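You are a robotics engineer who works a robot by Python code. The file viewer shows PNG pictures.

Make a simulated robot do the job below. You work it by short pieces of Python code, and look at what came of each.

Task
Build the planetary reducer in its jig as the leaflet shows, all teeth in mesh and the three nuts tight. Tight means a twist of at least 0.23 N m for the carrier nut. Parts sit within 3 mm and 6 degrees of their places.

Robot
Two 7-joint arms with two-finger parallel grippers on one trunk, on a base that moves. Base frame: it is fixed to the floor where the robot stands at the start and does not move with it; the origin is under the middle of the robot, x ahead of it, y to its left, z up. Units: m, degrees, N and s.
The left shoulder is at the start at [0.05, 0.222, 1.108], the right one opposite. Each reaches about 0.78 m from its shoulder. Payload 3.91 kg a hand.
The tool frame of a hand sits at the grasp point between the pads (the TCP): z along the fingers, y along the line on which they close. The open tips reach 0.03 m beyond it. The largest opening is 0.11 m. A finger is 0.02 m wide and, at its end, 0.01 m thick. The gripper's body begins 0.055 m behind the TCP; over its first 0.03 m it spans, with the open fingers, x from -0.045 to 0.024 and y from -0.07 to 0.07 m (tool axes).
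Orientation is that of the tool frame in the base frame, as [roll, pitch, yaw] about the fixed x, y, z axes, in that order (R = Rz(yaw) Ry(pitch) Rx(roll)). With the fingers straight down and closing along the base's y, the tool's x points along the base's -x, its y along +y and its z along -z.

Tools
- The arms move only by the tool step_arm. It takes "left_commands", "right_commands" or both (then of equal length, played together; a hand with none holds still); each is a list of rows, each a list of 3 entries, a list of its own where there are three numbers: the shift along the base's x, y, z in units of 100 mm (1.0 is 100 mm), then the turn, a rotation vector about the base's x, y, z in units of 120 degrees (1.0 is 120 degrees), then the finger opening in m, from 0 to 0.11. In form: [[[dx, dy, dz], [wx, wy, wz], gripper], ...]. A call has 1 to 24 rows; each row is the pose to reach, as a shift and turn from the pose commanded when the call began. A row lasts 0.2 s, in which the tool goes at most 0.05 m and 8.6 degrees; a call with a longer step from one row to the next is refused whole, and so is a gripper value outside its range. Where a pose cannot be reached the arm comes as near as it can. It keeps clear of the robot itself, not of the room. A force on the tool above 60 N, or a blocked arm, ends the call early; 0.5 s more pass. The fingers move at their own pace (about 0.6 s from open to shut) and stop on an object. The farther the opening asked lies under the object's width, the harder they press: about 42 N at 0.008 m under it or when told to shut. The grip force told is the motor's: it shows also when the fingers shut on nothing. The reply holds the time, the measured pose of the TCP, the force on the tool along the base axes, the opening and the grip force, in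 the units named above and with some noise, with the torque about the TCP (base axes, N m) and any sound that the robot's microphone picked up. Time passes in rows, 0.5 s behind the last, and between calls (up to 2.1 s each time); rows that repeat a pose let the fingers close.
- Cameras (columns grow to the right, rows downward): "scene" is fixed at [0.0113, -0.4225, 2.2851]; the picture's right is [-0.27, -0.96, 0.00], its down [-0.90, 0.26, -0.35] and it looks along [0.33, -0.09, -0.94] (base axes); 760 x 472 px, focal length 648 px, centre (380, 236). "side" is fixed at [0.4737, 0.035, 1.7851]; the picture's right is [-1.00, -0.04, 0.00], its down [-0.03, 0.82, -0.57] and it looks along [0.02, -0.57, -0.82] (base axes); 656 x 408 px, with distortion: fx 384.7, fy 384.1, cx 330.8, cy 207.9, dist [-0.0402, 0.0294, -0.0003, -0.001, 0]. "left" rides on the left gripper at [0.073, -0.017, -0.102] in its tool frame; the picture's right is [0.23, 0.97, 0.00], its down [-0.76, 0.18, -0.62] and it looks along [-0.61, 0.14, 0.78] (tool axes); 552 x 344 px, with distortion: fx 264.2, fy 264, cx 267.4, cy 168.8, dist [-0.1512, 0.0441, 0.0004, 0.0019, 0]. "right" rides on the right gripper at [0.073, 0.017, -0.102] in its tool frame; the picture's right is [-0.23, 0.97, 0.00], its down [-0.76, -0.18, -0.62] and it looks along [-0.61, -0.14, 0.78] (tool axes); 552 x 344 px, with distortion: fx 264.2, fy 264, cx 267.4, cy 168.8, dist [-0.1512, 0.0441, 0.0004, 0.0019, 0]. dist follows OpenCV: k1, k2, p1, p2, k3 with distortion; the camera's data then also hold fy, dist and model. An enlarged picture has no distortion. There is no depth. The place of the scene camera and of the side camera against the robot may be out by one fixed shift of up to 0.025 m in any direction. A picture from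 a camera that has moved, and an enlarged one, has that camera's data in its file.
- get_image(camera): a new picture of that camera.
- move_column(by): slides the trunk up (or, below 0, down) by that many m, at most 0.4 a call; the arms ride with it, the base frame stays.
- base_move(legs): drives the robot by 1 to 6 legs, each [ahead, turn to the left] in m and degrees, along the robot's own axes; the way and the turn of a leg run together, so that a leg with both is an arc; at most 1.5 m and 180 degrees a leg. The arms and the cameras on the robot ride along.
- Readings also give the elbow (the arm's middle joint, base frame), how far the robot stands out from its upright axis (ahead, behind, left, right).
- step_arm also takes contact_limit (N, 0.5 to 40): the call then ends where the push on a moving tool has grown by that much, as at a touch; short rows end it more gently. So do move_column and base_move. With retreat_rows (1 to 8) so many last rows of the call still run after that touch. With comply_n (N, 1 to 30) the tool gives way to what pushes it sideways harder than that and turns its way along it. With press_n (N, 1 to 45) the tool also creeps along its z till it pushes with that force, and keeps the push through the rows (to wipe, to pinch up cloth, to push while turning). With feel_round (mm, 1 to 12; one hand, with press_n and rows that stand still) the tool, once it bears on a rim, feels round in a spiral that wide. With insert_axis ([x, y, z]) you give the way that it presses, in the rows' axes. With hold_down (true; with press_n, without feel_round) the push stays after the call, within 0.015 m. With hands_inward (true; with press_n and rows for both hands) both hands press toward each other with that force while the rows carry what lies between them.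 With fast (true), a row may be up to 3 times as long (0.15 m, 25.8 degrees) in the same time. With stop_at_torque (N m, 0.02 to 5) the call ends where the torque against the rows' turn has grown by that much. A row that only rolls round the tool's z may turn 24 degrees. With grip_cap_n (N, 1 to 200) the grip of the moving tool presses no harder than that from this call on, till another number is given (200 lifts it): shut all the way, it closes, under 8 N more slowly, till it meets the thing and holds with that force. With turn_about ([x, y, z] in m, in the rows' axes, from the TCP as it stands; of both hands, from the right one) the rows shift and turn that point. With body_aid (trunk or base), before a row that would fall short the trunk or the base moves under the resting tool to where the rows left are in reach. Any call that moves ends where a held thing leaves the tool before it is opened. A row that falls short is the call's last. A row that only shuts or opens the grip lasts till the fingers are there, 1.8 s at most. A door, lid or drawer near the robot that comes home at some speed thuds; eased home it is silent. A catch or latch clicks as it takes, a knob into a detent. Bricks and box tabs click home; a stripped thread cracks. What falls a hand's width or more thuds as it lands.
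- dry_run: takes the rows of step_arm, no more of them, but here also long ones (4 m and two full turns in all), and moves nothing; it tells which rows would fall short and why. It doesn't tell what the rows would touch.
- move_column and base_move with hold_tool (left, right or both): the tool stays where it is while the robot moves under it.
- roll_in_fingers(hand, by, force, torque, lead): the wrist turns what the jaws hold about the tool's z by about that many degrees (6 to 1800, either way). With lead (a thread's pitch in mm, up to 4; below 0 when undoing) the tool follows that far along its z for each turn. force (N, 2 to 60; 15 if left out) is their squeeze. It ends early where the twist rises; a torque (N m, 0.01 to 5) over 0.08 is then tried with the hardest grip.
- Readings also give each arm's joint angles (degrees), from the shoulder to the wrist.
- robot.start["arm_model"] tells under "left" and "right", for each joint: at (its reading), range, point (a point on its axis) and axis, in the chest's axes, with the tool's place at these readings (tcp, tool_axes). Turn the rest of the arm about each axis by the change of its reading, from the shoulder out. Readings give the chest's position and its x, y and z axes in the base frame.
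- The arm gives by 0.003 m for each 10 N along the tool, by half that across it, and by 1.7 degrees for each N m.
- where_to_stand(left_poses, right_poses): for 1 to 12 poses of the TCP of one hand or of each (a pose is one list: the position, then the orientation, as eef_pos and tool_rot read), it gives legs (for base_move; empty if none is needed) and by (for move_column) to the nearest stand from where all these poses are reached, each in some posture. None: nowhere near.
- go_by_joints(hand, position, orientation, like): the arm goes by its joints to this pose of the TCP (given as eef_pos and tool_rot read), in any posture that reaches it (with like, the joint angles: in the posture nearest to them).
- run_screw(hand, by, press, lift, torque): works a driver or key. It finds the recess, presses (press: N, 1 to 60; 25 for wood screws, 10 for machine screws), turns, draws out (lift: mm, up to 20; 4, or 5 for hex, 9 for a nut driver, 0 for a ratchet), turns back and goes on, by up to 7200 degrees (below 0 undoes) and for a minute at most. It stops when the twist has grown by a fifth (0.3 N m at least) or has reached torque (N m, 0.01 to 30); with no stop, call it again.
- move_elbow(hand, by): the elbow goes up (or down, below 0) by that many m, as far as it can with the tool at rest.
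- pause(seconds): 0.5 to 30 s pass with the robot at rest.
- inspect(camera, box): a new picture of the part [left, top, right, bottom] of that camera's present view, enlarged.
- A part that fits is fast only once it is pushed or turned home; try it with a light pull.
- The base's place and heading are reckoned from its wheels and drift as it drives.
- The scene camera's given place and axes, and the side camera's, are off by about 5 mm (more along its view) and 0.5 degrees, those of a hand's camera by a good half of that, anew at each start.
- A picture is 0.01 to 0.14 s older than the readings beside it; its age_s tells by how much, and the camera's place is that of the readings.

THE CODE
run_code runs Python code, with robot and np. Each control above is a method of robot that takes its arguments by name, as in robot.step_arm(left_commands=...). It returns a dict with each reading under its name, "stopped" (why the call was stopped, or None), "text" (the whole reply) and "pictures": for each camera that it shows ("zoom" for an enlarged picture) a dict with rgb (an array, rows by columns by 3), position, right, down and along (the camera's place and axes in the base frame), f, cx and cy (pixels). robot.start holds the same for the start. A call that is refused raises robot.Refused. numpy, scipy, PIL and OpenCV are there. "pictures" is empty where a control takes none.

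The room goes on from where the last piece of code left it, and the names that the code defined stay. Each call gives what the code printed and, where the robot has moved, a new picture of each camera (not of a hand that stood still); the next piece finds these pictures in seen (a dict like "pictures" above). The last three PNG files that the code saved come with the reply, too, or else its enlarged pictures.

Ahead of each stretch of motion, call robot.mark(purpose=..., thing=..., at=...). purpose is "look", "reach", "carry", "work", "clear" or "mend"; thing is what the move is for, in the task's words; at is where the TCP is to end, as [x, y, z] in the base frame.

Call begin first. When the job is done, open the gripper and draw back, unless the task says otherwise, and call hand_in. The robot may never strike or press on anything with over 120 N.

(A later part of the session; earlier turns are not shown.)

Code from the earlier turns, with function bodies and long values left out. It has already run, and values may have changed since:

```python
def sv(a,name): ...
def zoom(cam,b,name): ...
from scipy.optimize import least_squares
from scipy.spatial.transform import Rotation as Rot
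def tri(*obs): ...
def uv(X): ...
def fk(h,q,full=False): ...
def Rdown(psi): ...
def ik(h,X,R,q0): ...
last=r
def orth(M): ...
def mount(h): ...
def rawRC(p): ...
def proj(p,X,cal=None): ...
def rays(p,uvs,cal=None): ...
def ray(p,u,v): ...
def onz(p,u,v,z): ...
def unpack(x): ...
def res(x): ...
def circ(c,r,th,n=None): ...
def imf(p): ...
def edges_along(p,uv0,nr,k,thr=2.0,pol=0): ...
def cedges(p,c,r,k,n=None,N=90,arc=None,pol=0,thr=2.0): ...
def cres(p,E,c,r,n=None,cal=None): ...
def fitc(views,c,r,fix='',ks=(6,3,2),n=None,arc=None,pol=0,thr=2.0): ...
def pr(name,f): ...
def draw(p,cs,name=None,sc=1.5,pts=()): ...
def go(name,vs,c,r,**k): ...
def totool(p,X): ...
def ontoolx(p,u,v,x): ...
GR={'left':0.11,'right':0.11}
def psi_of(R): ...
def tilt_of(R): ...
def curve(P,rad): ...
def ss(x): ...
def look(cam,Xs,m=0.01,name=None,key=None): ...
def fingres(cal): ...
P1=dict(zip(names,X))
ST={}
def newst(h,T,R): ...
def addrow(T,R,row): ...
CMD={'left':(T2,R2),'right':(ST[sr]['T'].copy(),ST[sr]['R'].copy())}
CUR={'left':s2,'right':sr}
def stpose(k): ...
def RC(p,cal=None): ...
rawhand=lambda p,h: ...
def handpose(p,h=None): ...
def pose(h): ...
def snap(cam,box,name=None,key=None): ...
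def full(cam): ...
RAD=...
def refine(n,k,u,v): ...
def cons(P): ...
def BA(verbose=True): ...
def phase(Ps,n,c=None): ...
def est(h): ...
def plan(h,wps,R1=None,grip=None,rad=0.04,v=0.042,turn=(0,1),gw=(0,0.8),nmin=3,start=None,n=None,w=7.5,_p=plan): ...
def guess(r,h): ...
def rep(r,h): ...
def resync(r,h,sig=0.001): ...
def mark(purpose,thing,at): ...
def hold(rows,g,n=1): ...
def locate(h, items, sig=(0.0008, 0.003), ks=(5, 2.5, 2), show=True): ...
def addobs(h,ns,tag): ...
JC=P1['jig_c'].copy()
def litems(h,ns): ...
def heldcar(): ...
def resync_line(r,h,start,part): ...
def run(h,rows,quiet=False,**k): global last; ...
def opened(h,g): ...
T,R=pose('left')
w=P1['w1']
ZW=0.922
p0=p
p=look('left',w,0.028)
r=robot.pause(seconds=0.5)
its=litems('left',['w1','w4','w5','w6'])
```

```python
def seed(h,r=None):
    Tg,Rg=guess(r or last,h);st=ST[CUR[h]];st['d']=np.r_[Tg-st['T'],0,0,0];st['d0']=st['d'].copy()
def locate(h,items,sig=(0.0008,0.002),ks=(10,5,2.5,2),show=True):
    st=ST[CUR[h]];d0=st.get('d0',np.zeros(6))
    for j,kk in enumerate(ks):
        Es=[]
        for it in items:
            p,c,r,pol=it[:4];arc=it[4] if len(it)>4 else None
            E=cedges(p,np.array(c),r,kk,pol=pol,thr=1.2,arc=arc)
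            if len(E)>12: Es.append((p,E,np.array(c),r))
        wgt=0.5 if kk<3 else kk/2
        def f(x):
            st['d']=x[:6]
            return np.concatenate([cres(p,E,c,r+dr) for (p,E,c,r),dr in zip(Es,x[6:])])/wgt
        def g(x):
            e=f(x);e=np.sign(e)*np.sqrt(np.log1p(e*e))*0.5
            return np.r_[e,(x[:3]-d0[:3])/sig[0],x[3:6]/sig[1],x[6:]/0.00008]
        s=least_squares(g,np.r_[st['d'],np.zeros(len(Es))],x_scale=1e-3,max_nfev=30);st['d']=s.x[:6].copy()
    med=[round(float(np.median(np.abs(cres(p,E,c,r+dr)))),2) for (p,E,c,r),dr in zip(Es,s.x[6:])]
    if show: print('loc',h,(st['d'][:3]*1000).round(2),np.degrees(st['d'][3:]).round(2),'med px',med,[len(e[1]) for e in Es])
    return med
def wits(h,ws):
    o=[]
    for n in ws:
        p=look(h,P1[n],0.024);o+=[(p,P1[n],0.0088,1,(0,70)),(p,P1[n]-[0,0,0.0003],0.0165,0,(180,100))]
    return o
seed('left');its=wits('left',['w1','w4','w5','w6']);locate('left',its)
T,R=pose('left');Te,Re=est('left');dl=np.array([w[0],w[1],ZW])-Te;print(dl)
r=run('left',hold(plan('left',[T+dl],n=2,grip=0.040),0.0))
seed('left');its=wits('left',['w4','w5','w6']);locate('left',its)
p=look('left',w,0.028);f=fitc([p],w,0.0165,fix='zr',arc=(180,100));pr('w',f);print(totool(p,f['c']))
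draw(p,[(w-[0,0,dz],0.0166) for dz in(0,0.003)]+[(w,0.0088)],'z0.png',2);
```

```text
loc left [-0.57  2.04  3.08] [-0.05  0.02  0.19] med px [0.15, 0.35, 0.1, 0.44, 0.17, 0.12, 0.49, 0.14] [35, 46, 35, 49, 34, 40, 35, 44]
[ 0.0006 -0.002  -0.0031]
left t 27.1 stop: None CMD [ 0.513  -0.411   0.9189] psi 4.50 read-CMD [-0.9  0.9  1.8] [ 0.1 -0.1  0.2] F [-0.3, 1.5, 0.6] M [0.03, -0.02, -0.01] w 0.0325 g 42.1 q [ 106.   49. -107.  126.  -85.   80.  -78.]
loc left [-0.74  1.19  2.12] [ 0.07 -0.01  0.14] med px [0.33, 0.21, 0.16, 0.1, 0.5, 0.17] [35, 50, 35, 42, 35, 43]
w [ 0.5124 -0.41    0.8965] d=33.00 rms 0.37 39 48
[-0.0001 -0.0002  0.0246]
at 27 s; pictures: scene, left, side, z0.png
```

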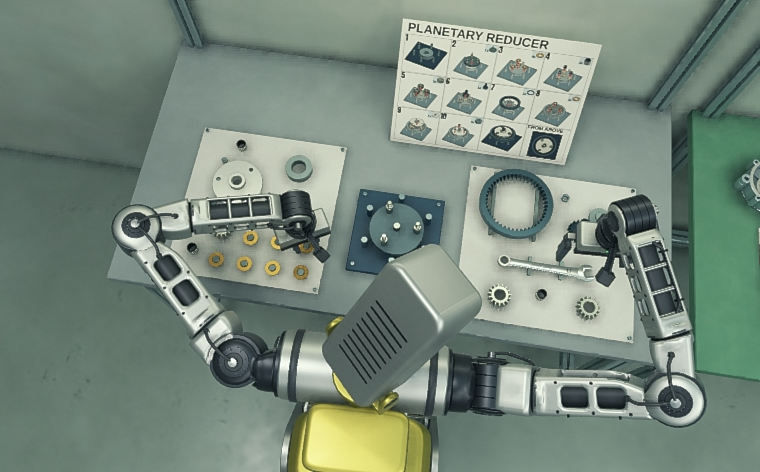

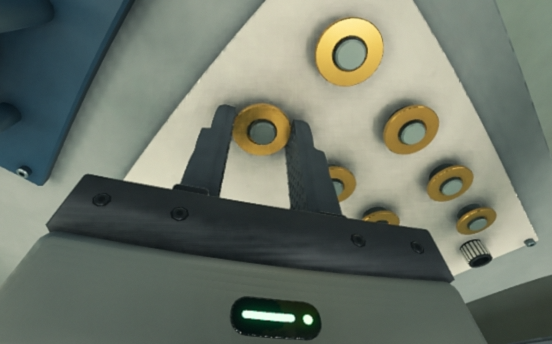

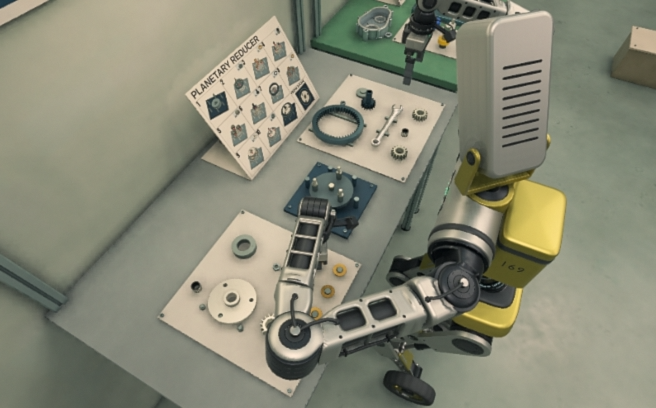

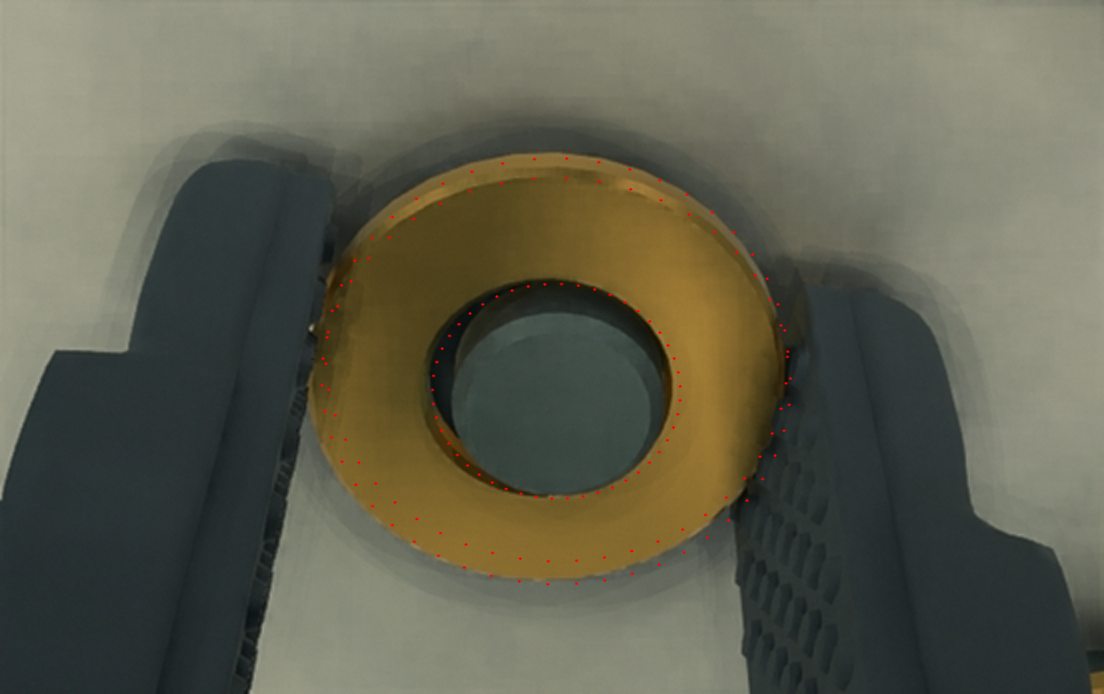

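```python
pa=look('scene',JC+[0,0,0.03],0.085,None,'j1a');pb=look('side',JC+[0,0,0.03],0.085,None,'j1b')
for i,a in enumerate([4.3,124.3,244.3]):
    n='S%d'%i;X=np.array([0.4851+0.045*np.cos(np.radians(a)),-0.6119+0.045*np.sin(np.radians(a)),0.9705])
    f=fitc([pa,pb],X,0.00375,fix='r',ks=(2,2,2));pr(n,f);P1[n]=f['c'];RAD[n]=0.00375
f=fitc([pa,pb],[0.4851,-0.6119,0.9425],0.0065,fix='r',ks=(2,2,2));pr('C',f);P1['C']=f['c'];RAD['C']=0.0065
for i in (1,2,6): f=fitc([pa,pb],P1['post%d'%i],0.00655,fix='r',ks=(2,2,2));print(i,(f['c']-P1['post%d'%i])*1000)
print(phase([P1['S%d'%i] for i in range(3)],3),np.mean([P1['S%d'%i] for i in range(3)],0))
draw(pb,[(P1[k],RAD[k]) for k in('S0','S1','S2','C')],'z0.png',1.6)
T,R=pose('left');C=P1['C']
mark('carry','washer',[C[0],C[1],0.956])
r=run('left',plan('left',[[T[0],T[1],1.02],[C[0],C[1],1.025],[C[0],C[1],0.976]],rad=[0.05,0.012],v=0.036))
seed('left');its=litems('left',['post2','post3','post4','S1','S2']);locate('left',its)
p=snap('left',[130,20,420,200]);T,R=est('left');Xw=T+R@[0,0,0.0246]
draw(p,[(P1[k],RAD[k]) for k in('S0','S1','S2','C','post2','post3','post4')]+[(Xw,0.0165),(Xw,0.0088)],'z1.png',2);
```

```text
S0 [ 0.5303 -0.6084  0.9713] d=7.50 rms 0.33 180 180
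S1 [ 0.4599 -0.5746  0.9712] d=7.50 rms 0.31 180 180
S2 [ 0.4659 -0.6524  0.9714] d=7.50 rms 0.21 180 180
C [ 0.4854 -0.6118  0.9433] d=13.00 rms 0.20 180 180
1 [ 0.0726  0.0038 -0.023 ]
2 [ 0.1651 -0.1767 -0.4222]
6 [ 1.1342 -0.1871 -2.5338]
4.3562537401048465 [ 0.4854 -0.6118  0.9713]
left t 30.4 stop: None CMD [ 0.4854 -0.6118  0.976 ] psi 4.50 read-CMD [-0.4 -0.8  1. ] [-0.  -0.2  0.2] F [-0.7, -0.3, 0.1] M [0.0, 0.0, 0.01] w 0.0325 g 42.1 q [ 108.    9. -100.   92.  -72.   83.  -72.]
loc left [-0.66 -0.83  1.15] [-0.04 -0.04  0.21] med px [0.24, 0.26, 0.66, 0.24, 0.16] [84, 20, 90, 90, 87]
at 30 s; pictures: scene, left, side, z0.png, z1.png
```

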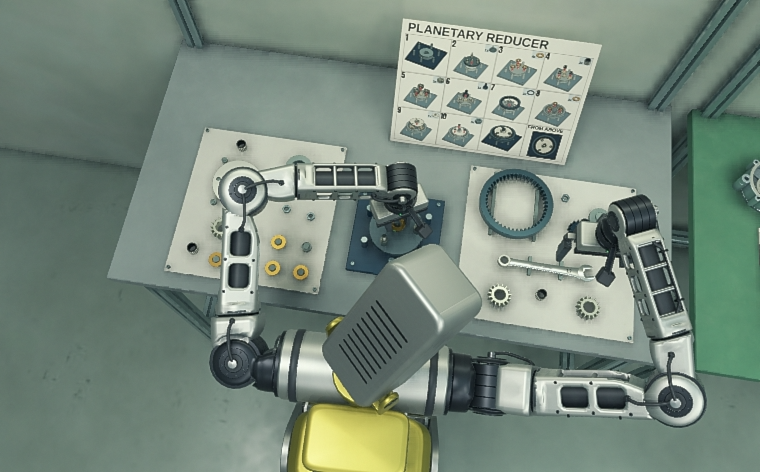

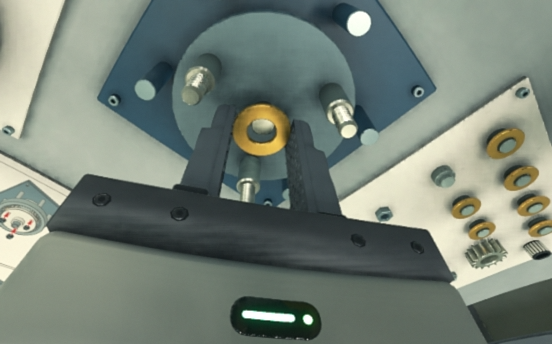

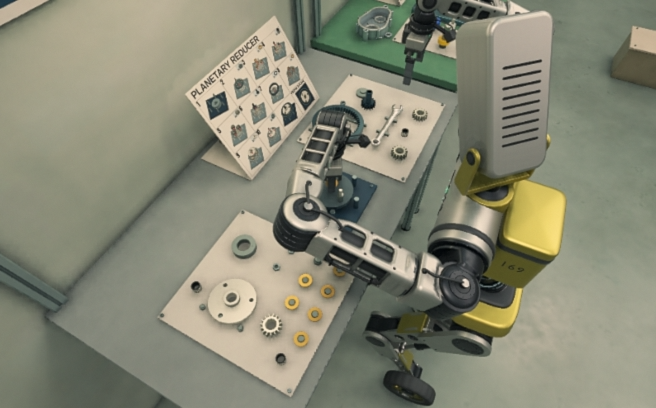

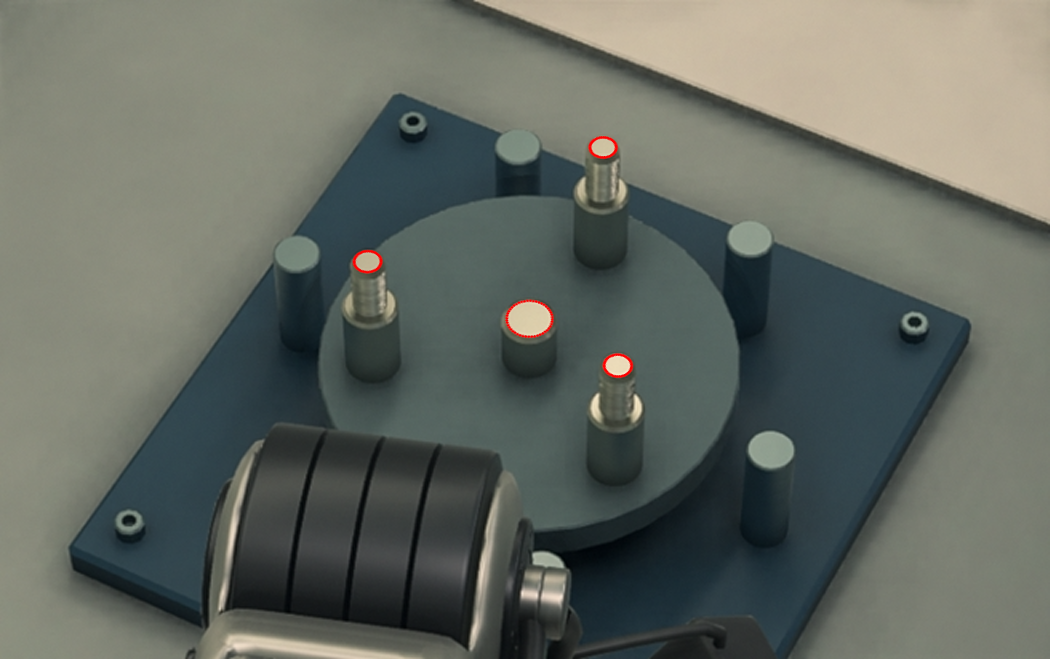

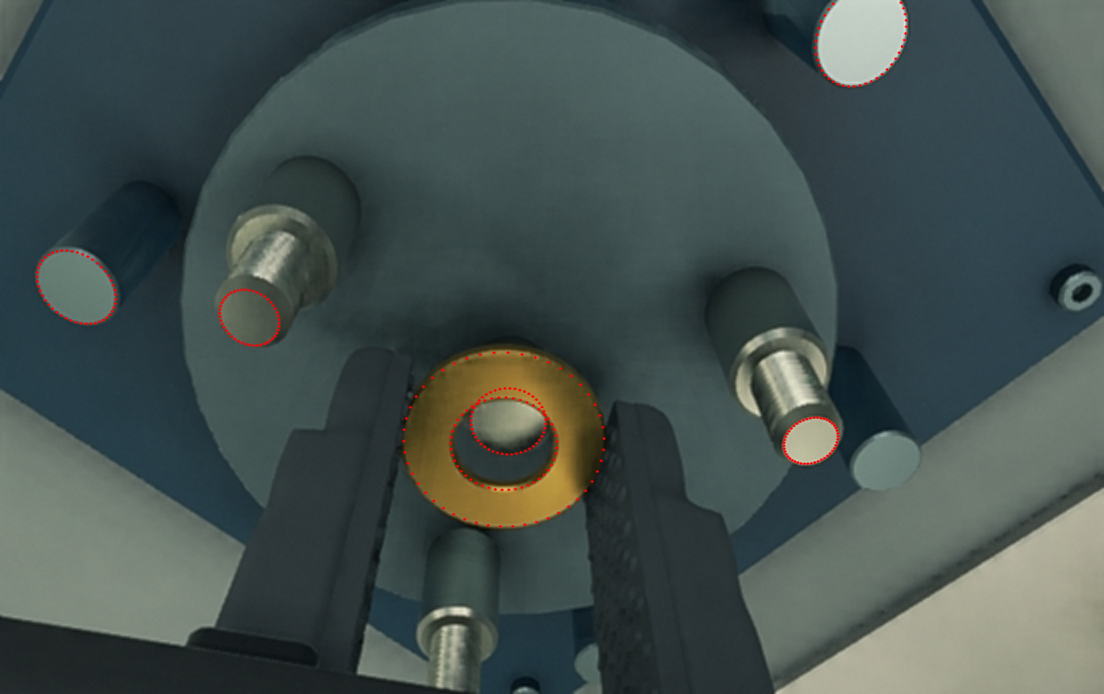

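```python
def down(h,dxy,z,step=0.005,first=0.003,R1=None,limit=6,**k):
    T,R=pose(h);rv=[0,0,0] if R1 is None else list(np.degrees(Rot.from_matrix(R1@R.T).as_rotvec())/120)
    dz=z-T[2];zs=[-first]+list(np.linspace(-first,dz,max(1,int(np.ceil((-dz-first)/step)))+1)[1:])
    return run(h,[[[float(dxy[0]*10),float(dxy[1]*10),float(q*10)],[float(a) for a in rv],GR[h]] for q in zs],contact_limit=limit,**k)
T,R=est('left');Xw=T+R@[0,0,0.0276];d=(C-Xw)[:2];print(d)
r=down('left',d*0.7,0.956)
seed('left');its=litems('left',['post2','post4','S1','S2']);locate('left',its)
if not r['stopped']:
    mark('clear','washer',pose('left')[0]+[0,0,0.06])
    r=run('left',opened('left',0.039))
    seed('left');its=litems('left',['post2','post4','S1','S2']);locate('left',its)
p=look('left',C-[0,0,0.012],0.028);f=fitc([p],C-[0,0,0.014],0.0165,fix='r',arc=(180,110),ks=(10,5,2));pr('w',f)
draw(p,[f,(C,0.0065),(C-[0,0,0.017],0.008)],'z0.png',2);
```

```text
[0.0006 0.0008]
left t 31.7 stop: None CMD [ 0.4858 -0.6112  0.956 ] psi 4.50 read-CMD [-1.  -0.1  1.7] [-0.  -0.2  0.3] F [0.3, 0.6, 1.6] M [0.01, 0.06, -0.01] w 0.0325 g 42.1 q [ 106.    9. -101.   93.  -74.   81.  -72.]
loc left [-0.55 -0.15  1.98] [-0.01  0.02  0.28] med px [0.23, 0.81, 0.2, 0.2] [82, 86, 90, 81]
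left t 32.3 stop: None CMD [ 0.4858 -0.6112  0.956 ] psi 4.50 read-CMD [-1.  -0.4  1.6] [-0.  -0.1  0.3] F [1.0, -1.3, 3.1] M [0.06, 0.03, 0.0] w 0.0385 g 0.2 q [ 106.    9. -101.   93.  -74.   81.  -72.]
loc left [-0.6  -0.38  1.98] [-0.08  0.01  0.27] med px [0.21, 0.83, 0.16, 0.23] [82, 83, 90, 74]
w [ 0.4831 -0.6121  0.9314] d=33.00 rms 0.38 46 55
at 32 s; pictures: scene, left, side, z0.png
```

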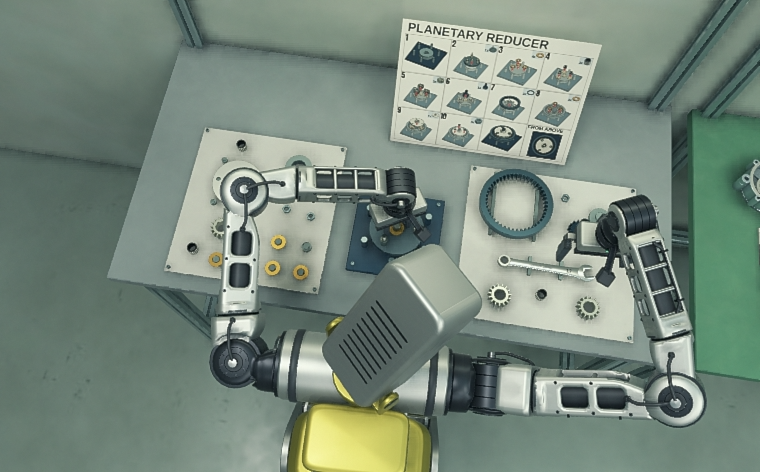

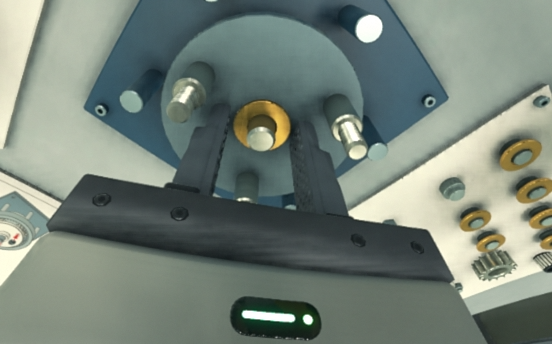

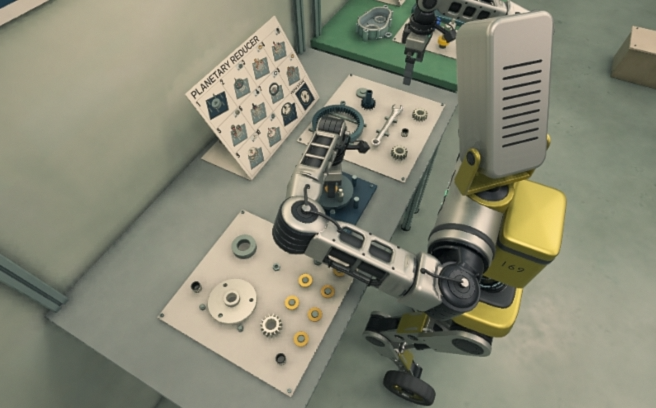

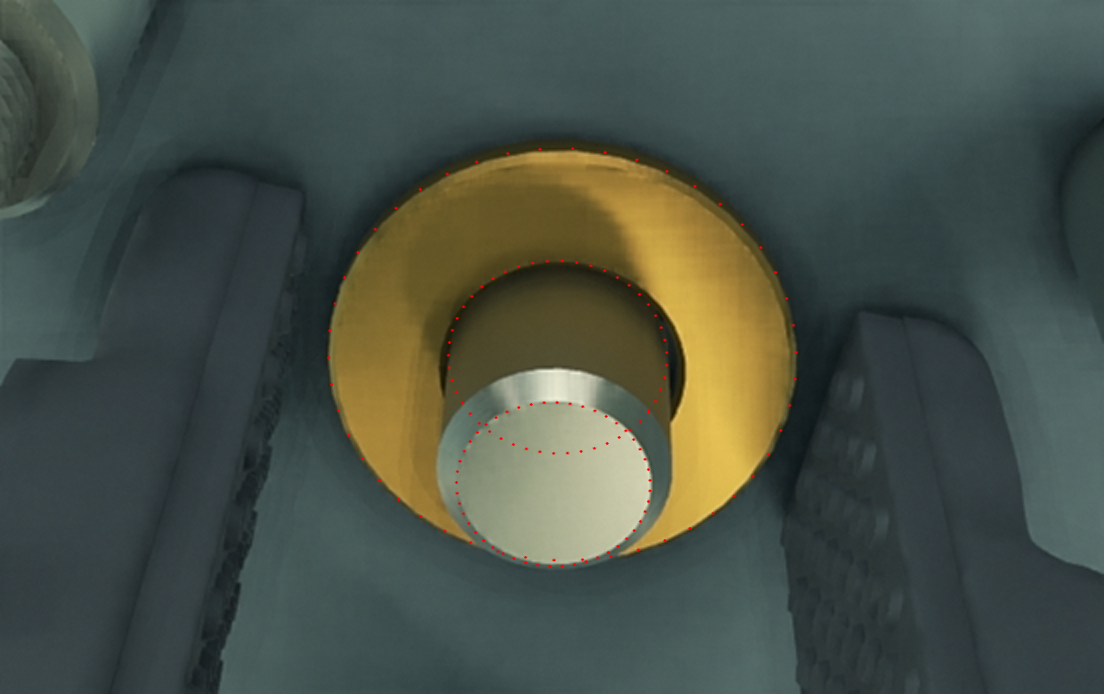

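```python
def visible(h,X,r,heldr=None):
    p=FULL[h];p['st']=CUR[h];T,R=est(h);Cc=RC(p)[1];Q=circ(X,r*1.15,np.linspace(0,6.28,10));q=proj(p,Q)
    if ((Q-Cc)@RC(p)[0][:,2]).min()<0.03: return False
    n=(Q-Cc)@RC(p)[0]
    if np.hypot(n[:,0]/n[:,2],n[:,1]/n[:,2]).max()>1.25: return False
    if q[:,0].min()<6 or q[:,0].max()>546 or q[:,1].min()<6: return False
    edge=174+(q[:,0]-85)*54/343 if h=='left' else 228-(q[:,0]-92)*56/390
    if (q[:,1]>edge-3).any(): return False
    t=np.linspace(0.05,0.985,80)[:,None,None];Y=((Cc+(Q-Cc)*t)-T)@R;g=last[h+'_width']/2
    if ((np.abs(Y[...,0])<0.011)&(np.abs(Y[...,1])>g-0.001)&(np.abs(Y[...,1])<g+np.where(Y[...,2]<0.002,0.016,0.0105))&(Y[...,2]<0.031)).any(): return False
    if heldr is not None:
        rr,z0,z1=heldr[:3];c0=heldr[3] if len(heldr)>3 else (0,0)
        if ((np.hypot(Y[...,0]-c0[0],Y[...,1]-c0[1])<rr)&(Y[...,2]>z0)&(Y[...,2]<z1)).any(): return False
    return True
FULL={h:full(h) for h in('left','right')}
WASH=['w2','w3','w4','w5','w6','w7'];JIGF=['S0','S1','S2','C']+['post%d'%i for i in range(1,7)]
def locjig(h,heldr=None,feats=None):
    seed(h);ns=[n for n in (feats or JIGF) if visible(h,P1[n],RAD[n],heldr)];print(ns)
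    return locate(h,litems(h,ns))
def locwash(h,extra=()):
    seed(h);ns=[n for n in WASH if visible(h,P1[n],0.0165)];ns.sort(key=lambda n:np.linalg.norm(P1[n]-est(h)[0]));ns=ns[:4];print(ns)
    return locate(h,wits(h,ns)+list(extra))
BIAS={('left','pick'):np.array([-0.0006,0.0018,0.0028]),('left','place'):np.array([-0.0006,-0.0005,0.0012])}
def heldwasher(h,zt):
    T,R=est(h);X=T+R@[0,0,zt];p=look(h,X,0.026);f=fitc([p],X-[0,0,0.0003],0.0165,fix='zr',arc=(180,60),ks=(10,5,2))
    f2=fitc([p],X,0.0088,fix='zr',ks=(10,5,2),arc=(0,70));a,b=totool(p,f['c']),totool(p,f2['c']);print('held',a*1000,b*1000,f['n'],f2['n'])
    return p,(a+b)/2
def pick_washer(n,psi,zclear=1.025):
    h='left';T,R=pose(h);w=P1[n];tgt=np.array([w[0],w[1],0.9222]);c=tgt-BIAS[h,'pick']
    mark('reach','washer',tgt)
    r=run(h,plan(h,[[T[0],T[1],zclear],[c[0],c[1],zclear-0.015],c],Rdown(psi),grip=0.044,rad=[0.02,0.04],v=0.04,gw=(0.25,0.7),turn=(0.25,0.9)))
    med=locwash(h);dl=tgt-est(h)[0];print('dl',dl*1000)
    assert np.abs(dl).max()<0.004 and np.median(med)<0.6
    BIAS[h,'pick']=(BIAS[h,'pick']+ST[CUR[h]]['d'][:3])/2
    T,R=pose(h);rw=hold(plan(h,[T+dl*0.75],n=1,grip=0.040),0.0) if np.abs(dl).max()>0.0007 else opened(h,0.0)
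    r=run(h,rw);WASH.remove(n);assert 0.030<r['left_width']<0.035
    locwash(h);return est(h)[0][2]-w[2]
def carry(h,X,z,psi,thing,zend,zclear=1.025,v=0.036,rad=(0.05,0.012),R1=None):
    T,R=pose(h);c=np.array([X[0],X[1],z])-BIAS[h,'place'];mark('carry',thing,[X[0],X[1],zend])
    return run(h,plan(h,[[T[0],T[1],zclear-0.005],[c[0],c[1],zclear],c],Rdown(psi) if R1 is None else R1,rad=list(rad),v=v,turn=(0.15,0.85)))
zt=pick_washer('w4',4.4);print(zt)
carry('left',P1['S0'],1.004,4.4,'washer',0.959,zclear=1.02)
locjig('left',(0.017,0.022,0.03));p,o=heldwasher('left',zt)
T,R=est('left');print((P1['S0']-(T+R@o))*1000)
p=snap('left',[130,20,420,200]);draw(p,[(P1[k],RAD[k]) for k in JIGF]+[(T+R@o,0.0165)],'z0.png',2);
```

```text
left t 35.7 stop: None CMD [ 0.4571 -0.3841  0.9194] psi 4.40 read-CMD [-1.4  0.7 -0.4] [ 0.  -0.1 -0.1] F [-0.3, 0.4, 0.0] M [0.0, -0.04, 0.03] w 0.0437 g 0.0 q [ 106.   54. -107.  139.  -87.   80.  -69.]
['w4']
loc left [-0.7   0.88 -0.66] [-0.04  0.06 -0.  ] med px [0.12, 0.31] [35, 50]
dl [0.1033 0.9231 3.4638]
left t 36.4 stop: None CMD [ 0.4572 -0.3834  0.922 ] psi 4.40 read-CMD [0.  1.  0.2] [-0.  -0.1 -0.1] F [-0.6, -0.3, 0.3] M [0.0, -0.03, -0.01] w 0.0324 g 42.3 q [ 107.   54. -107.  139.  -86.   81.  -70.]
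[]
Traceback (most recent call last):
  File "code39", line 23, in locwash
    return locate(h,wits(h,ns)+list(extra))
  File "code36", line 19, in locate
    s=least_squares(g,np.r_[st['d'],np.zeros(len(Es))],x_scale=1e-3,max_nfev=30);st['d']=s.x[:6].copy()
  File "code36", line 17, in g
    e=f(x);e=np.sign(e)*np.sqrt(np.log1p(e*e))*0.5
  File "code36", line 15, in f
    return np.concatenate([cres(p,E,c,r+dr) for (p,E,c,r),dr in zip(Es,x[6:])])/wgt
           ~~~~~~~~~~~~~~^^^^^^^^^^^^^^^^^^^^^^^^^^^^^^^^^^^^^^^^^^^^^^^^^^^^^^
ValueError: need at least one array to concatenate
at 36 s; pictures: scene, left, side, 241_zoom.png
```

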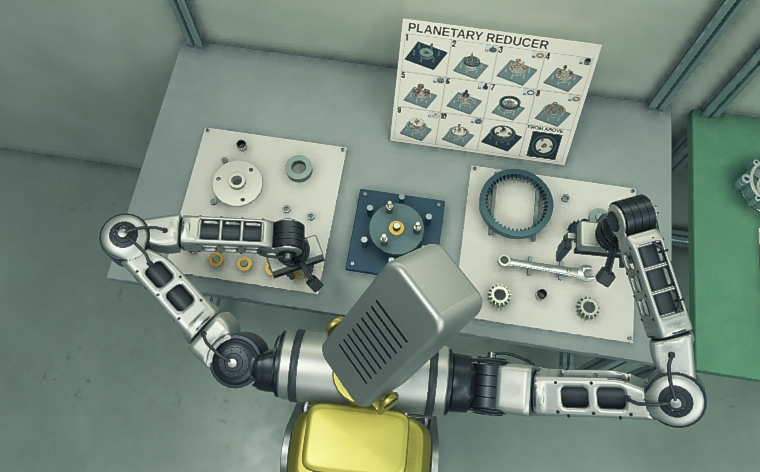

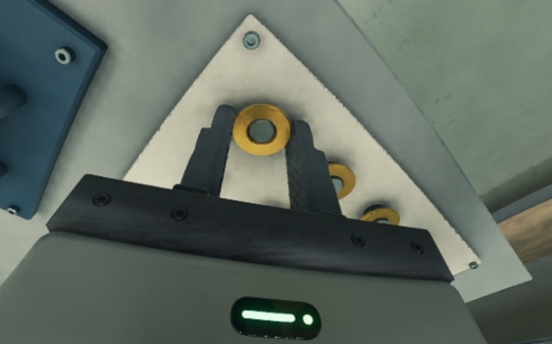

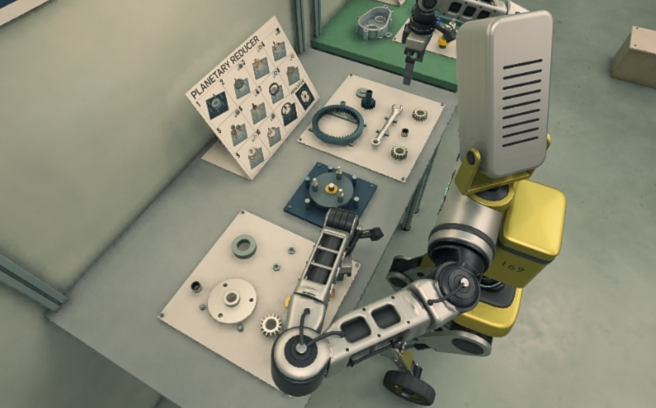

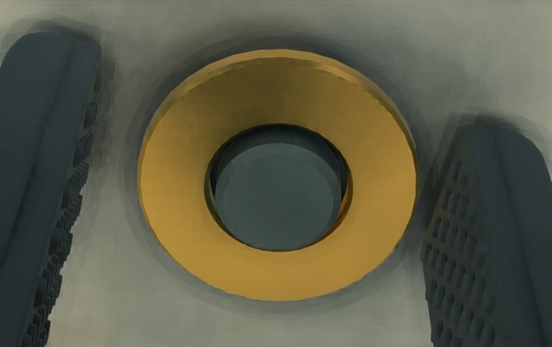

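```python
def locwash(h,extra=()):
    seed(h);ns=[n for n in WASH if visible(h,P1[n],0.0165)];ns.sort(key=lambda n:np.linalg.norm(P1[n]-est(h)[0]));ns=ns[:4];print(ns)
    return locate(h,wits(h,ns)+list(extra)) if ns or extra else [0]
BIAS['left','pick']=np.array([-0.0006,0.0012,0.0008])
zt=est('left')[0][2]-P1['w4'][2];print(zt)
carry('left',P1['S0'],1.004,4.4,'washer',0.959,zclear=1.02)
locjig('left',(0.017,0.022,0.03));p,o=heldwasher('left',zt)
T,R=est('left');print((P1['S0']-(T+R@o))*1000)
p=snap('left',[130,20,420,200]);draw(p,[(P1[k],RAD[k]) for k in JIGF]+[(T+R@o,0.0165)],'z0.png',2);
```

```text
0.025696685417077814
left t 39.6 stop: None CMD [ 0.5309 -0.6079  1.0028] psi 4.40 read-CMD [-1.1  0.7  2.2] [ 0.  -0.1 -0.1] F [0.1, -0.2, -0.7] M [-0.02, -0.04, -0.02] w 0.0324 g 42.1 q [109.  11. -98.  84. -71.  88. -82.]
['S1', 'C', 'post5']
loc left [-0.69  0.36  2.23] [-0.36 -0.17 -0.18] med px [0.1, 0.07, 0.11] [90, 90, 90]
held [-1.4326  0.0558 25.9999] [-0.9545  0.3084 25.6971] 26 25
[-1.1586 -0.97   -7.8487]
at 40 s; pictures: scene, left, side, z0.png
```

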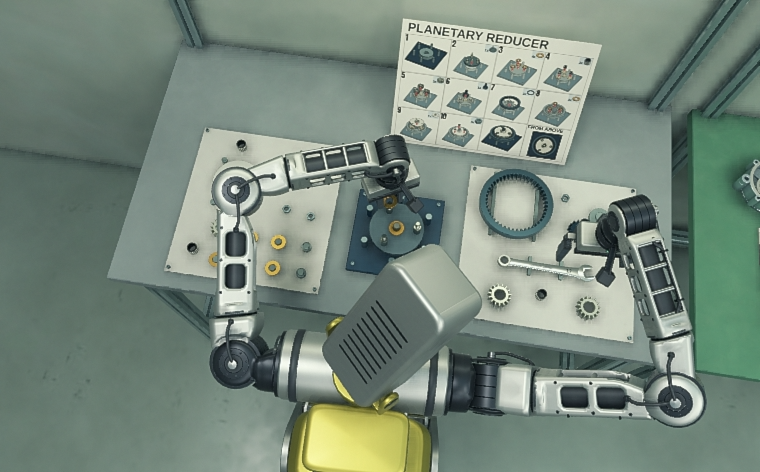

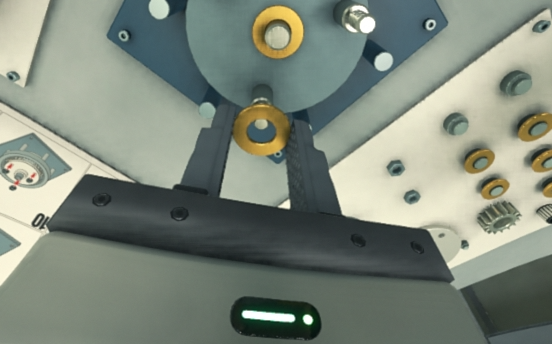

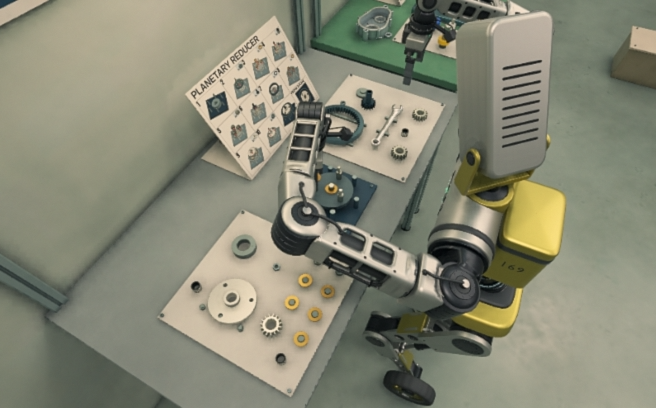

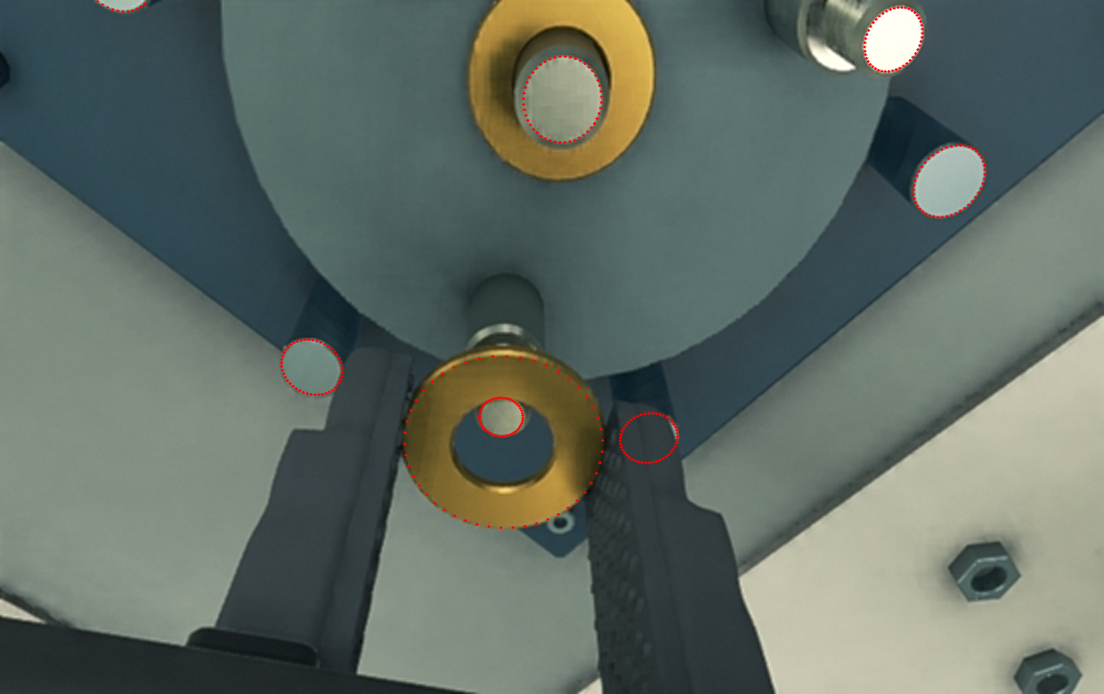

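```python
def locate(h,items,sig=(0.0008,0.002),ks=(10,5,2.5,2),show=True,fs=0.00012):
    st=ST[CUR[h]];d0=st.get('d0',np.zeros(6));nu=np.zeros((len(items),3))
    for j,kk in enumerate(ks):
        Es=[]
        for i,it in enumerate(items):
            p,c,r,pol=it[:4];arc=it[4] if len(it)>4 else None
            E=cedges(p,np.array(c)+[nu[i,0],nu[i,1],0],r+nu[i,2],kk,pol=pol,thr=1.2,arc=arc,N=60)
            if len(E)>10: Es.append((p,E,np.array(c),r,i))
        wgt=0.5 if kk<3 else kk/2
        def f(x):
            st['d']=x[:6]
            return [cres(p,E,c+[a,b,0],r+dr) for (p,E,c,r,i),(a,b,dr) in zip(Es,x[6:].reshape(-1,3))]
        def g(x):
            e=np.concatenate(f(x))/wgt;e=np.sign(e)*np.sqrt(np.log1p(e*e))*0.7
            return np.r_[e,(x[:3]-d0[:3])/sig[0],(x[3:6]-d0[3:])/sig[1],x[6:]/fs]
        s=least_squares(g,np.r_[st['d'],nu[[e[4] for e in Es]].ravel()],x_scale=1e-3,max_nfev=20);st['d']=s.x[:6].copy();nu[[e[4] for e in Es]]=s.x[6:].reshape(-1,3)
    med=[round(float(np.median(np.abs(e))),2) for e in f(s.x)]
    if show: print('loc',h,(st['d'][:3]*1000).round(2),np.degrees(st['d'][3:]).round(2),'med px',med,'feat off',(np.linalg.norm(nu[:,:2],axis=1)*1000).round(2))
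    return med
def seed(h,r=None):
    Tg,Rg=guess(r or last,h);st=ST[CUR[h]];st['d']=np.r_[Tg-st['T'],0.7*Rot.from_matrix(Rg@st['R'].T).as_rotvec()];st['d0']=st['d'].copy()
def locjig(h,heldr=None,feats=None):
    seed(h);ns=[n for n in (feats or JIGF) if visible(h,P1[n],RAD[n]*0.55,heldr)];print(ns)
    return locate(h,litems(h,ns))
locjig('left',(0.017,0.022,0.03));p,o=heldwasher('left',zt-0.0005)
def place_washer(X,o,zend,gopen=0.039):
    h='left';T,R=est(h);d=(X-(T+R@o))[:2];print('d',d*1000);assert np.abs(d).max()<0.003
    dz=ST[CUR[h]]['d'][2]
    r=down(h,d*0.8,zend-dz*0.7)
    Tg=guess(r,h)[0];assert Tg[2]<zend+0.003,Tg
    mark('clear','washer',pose(h)[0]+[0,0,0.06]);return run(h,opened(h,gopen))
r=place_washer(P1['S0'],o,0.959)
locjig('left',(0.01,0.0,0.0));X=P1['S0'].copy();X[2]=0.9283
p=look('left',X+[0,0,0.01],0.034);draw(p,[(X,0.0165)],'z0.png',2);
```

```text
['S1', 'C', 'post1', 'post5']
loc left [-0.58  0.3   1.83] [-0.14 -0.13 -0.1 ] med px [0.05, 0.08, 1.06, 0.08] feat off [0.15 0.07 0.05 0.14]
held [-1.0587  0.0115 25.4989] [-0.6977  0.2482 25.1975] 27 25
d [-0.9452 -0.9328]
left t 42.0 stop: None CMD [ 0.5302 -0.6086  0.9577] psi 4.40 read-CMD [-0.9  0.   0.1] [ 0.  -0.1 -0.1] F [0.2, -0.3, -0.4] M [0.0, 0.0, -0.01] w 0.0324 g 41.9 q [ 105.   11. -102.   86.  -74.   82.  -80.]
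left t 42.6 stop: None CMD [ 0.5302 -0.6086  0.9577] psi 4.40 read-CMD [-0.9 -0.   0.1] [ 0.  -0.1 -0.1] F [0.4, -0.2, 0.1] M [0.0, 0.02, -0.02] w 0.0386 g 0.1 q [ 105.   11. -102.   86.  -74.   82.  -80.]
['S0', 'S1', 'C', 'post2', 'post5']
loc left [-0.37 -0.13  0.39] [ 0.05 -0.08 -0.13] med px [0.18, 0.07, 0.09, 0.05, 0.22] feat off [0.08 0.05 0.04 0.06 0.04]
at 43 s; pictures: scene, left, side, z0.png
```

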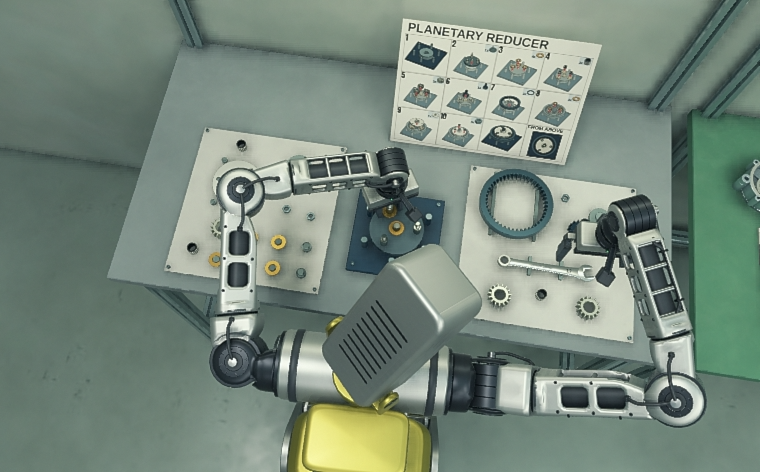

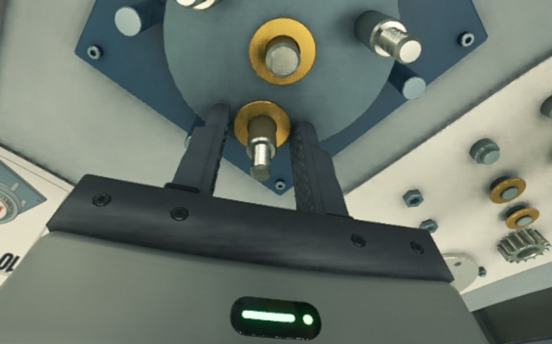

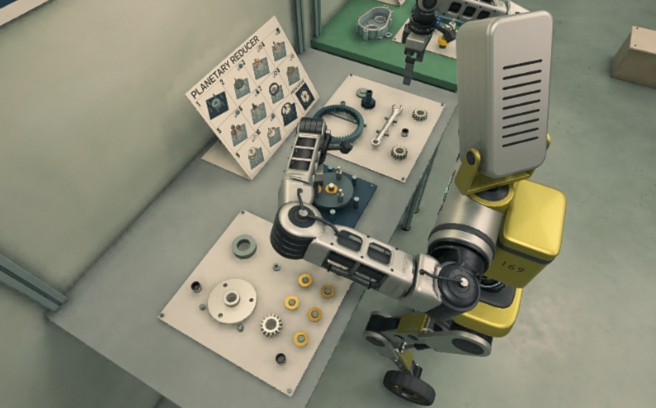

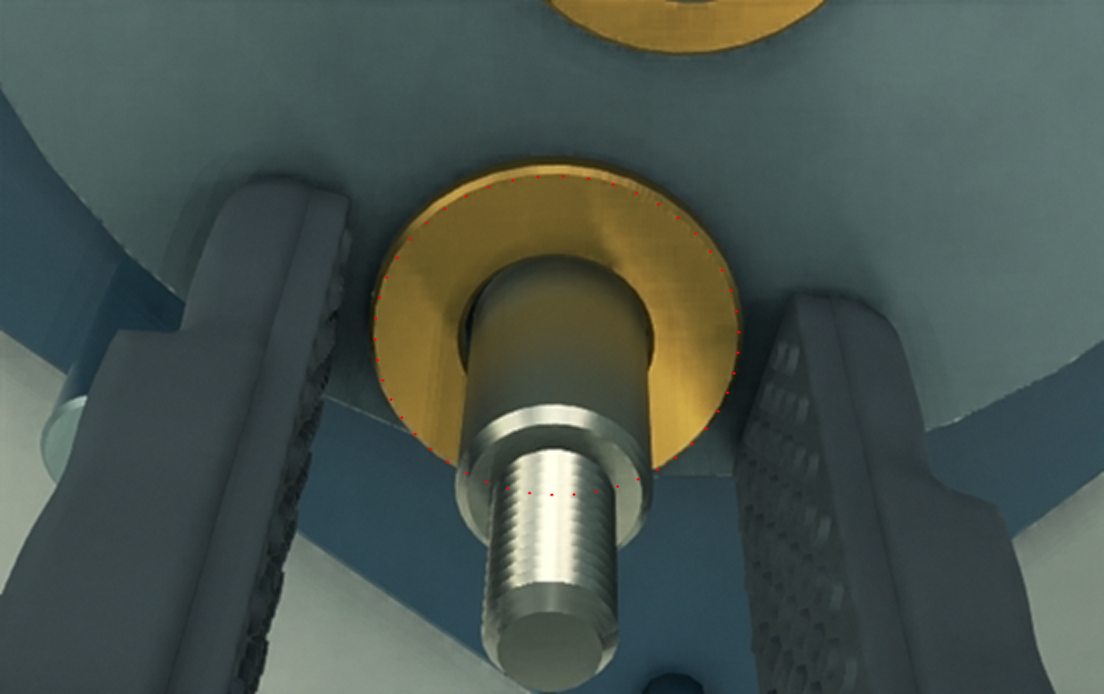

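```python
def pick_washer(n,psi,zclear=1.025):
    h='left';T,R=pose(h);w=P1[n];tgt=np.array([w[0],w[1],0.9222]);c=tgt-BIAS[h,'pick']
    mark('reach','washer',tgt)
    r=run(h,plan(h,[[T[0],T[1],zclear],[c[0],c[1],zclear-0.015],c],Rdown(psi),grip=0.044,rad=[0.02,0.04],v=0.04,gw=(0.25,0.7),turn=(0.3,0.9)))
    med=locwash(h);dl=tgt-est(h)[0];print('dl',dl*1000)
    assert np.abs(dl).max()<0.004 and np.median(med)<0.6
    T,R=pose(h);rw=hold(plan(h,[T+dl*0.75],n=1,grip=0.040),0.0) if np.abs(dl).max()>0.0008 else opened(h,0.0)
    r=run(h,rw);WASH.remove(n);assert 0.030<r['left_width']<0.035
    locwash(h);return est(h)[0][2]-w[2]
def do_washer(n,S,psi,zend=0.9585,zhov=1.004,zclear=1.02,feats=None,zc0=1.025):
    zt=pick_washer(n,psi,zc0);print('zt',zt)
    carry('left',P1[S],zhov,psi,'washer',zend,zclear=zclear)
    med=locjig('left',(0.017,0.022,0.03),feats);p,o=heldwasher('left',zt);assert np.median(med)<0.5
    return place_washer(P1[S],o,zend)
BIAS['left','place']=np.array([-0.0006,-0.0002,0.0012])
r=do_washer('w5','S1',-25.5)
locjig('left',(0.01,0.0,0.0));X=P1['S1'].copy();X[2]=0.9283
p=look('left',X+[0,0,0.01],0.034);draw(p,[(X,0.0165)],'z0.png',2);
```

```text
left t 46.5 stop: None CMD [ 0.4846 -0.3256  0.9214] psi -25.50 read-CMD [-0.8 -0.2  2.8] [-0.1  0.3 -0.1] F [-0.1, -0.2, -0.7] M [0.01, -0.04, 0.0] w 0.0437 g 0.1 q [ 104.   70. -103.  139.  -87.   86. -115.]
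['w5', 'w7']
loc left [-0.14  0.36  2.33] [-0.11  0.25 -0.08] med px [0.06, 0.25, 0.08, 0.12] feat off [0.09 0.11 0.11 0.08]
dl [-0.4626  0.8413 -1.5251]
left t 47.2 stop: None CMD [ 0.4843 -0.325   0.9203] psi -25.50 read-CMD [0.1 0.9 2.5] [-0.1  0.3 -0.1] F [-0.2, 0.1, 0.6] M [-0.01, 0.02, 0.01] w 0.0329 g 41.8 q [ 105.   70. -106.  140.  -87.   85. -115.]
['w6', 'w7']
loc left [0.95 0.81 2.05] [-0.1   0.2  -0.03] med px [0.14, 0.17, 0.11, 0.13] feat off [0.05 0.07 0.11 0.09]
zt 0.025847081896957724
left t 50.6 stop: None CMD [ 0.4605 -0.5744  1.0028] psi -25.50 read-CMD [1.3 0.3 1.5] [-0.2  0.3 -0.1] F [-0.3, 1.2, -0.4] M [0.0, 0.01, 0.03] w 0.0329 g 42.0 q [111.  16. -96. 103. -70.  85. -98.]
['S2', 'post2', 'post3', 'post4', 'post5']
loc left [1.99 0.96 1.79] [-0.14  0.25 -0.16] med px [0.12, 0.31, 0.07, 0.07, 0.09] feat off [0.16 0.08 0.11 0.1  0.12]
held [ 0.5313 -0.3319 26.1499] [ 0.5948  0.1242 25.8483] 30 27
d [-1.9295 -1.2496]
left t 53.1 stop: None CMD [ 0.459  -0.5754  0.9572] psi -25.50 read-CMD [1.3 0.7 1.1] [-0.2  0.2 -0. ] F [-0.2, 0.1, -0.2] M [0.01, -0.03, 0.01] w 0.0329 g 41.9 q [ 107.   15. -100.  105.  -75.   81.  -96.]
left t 53.6 stop: None CMD [ 0.459  -0.5754  0.9572] psi -25.50 read-CMD [1.4 0.8 0.9] [-0.1  0.2 -0. ] F [0.4, -0.8, -0.5] M [0.03, 0.0, 0.0] w 0.0386 g 0.1 q [ 107.   15. -100.  105.  -75.   81.  -96.]
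['S1', 'post3', 'post4', 'post5']
loc left [1.56 1.05 1.03] [-0.13  0.32 -0.13] med px [0.17, 0.09, 0.08, 0.15] feat off [0.18 0.06 0.06 0.17]
at 54 s; pictures: scene, left, side, z0.png
```

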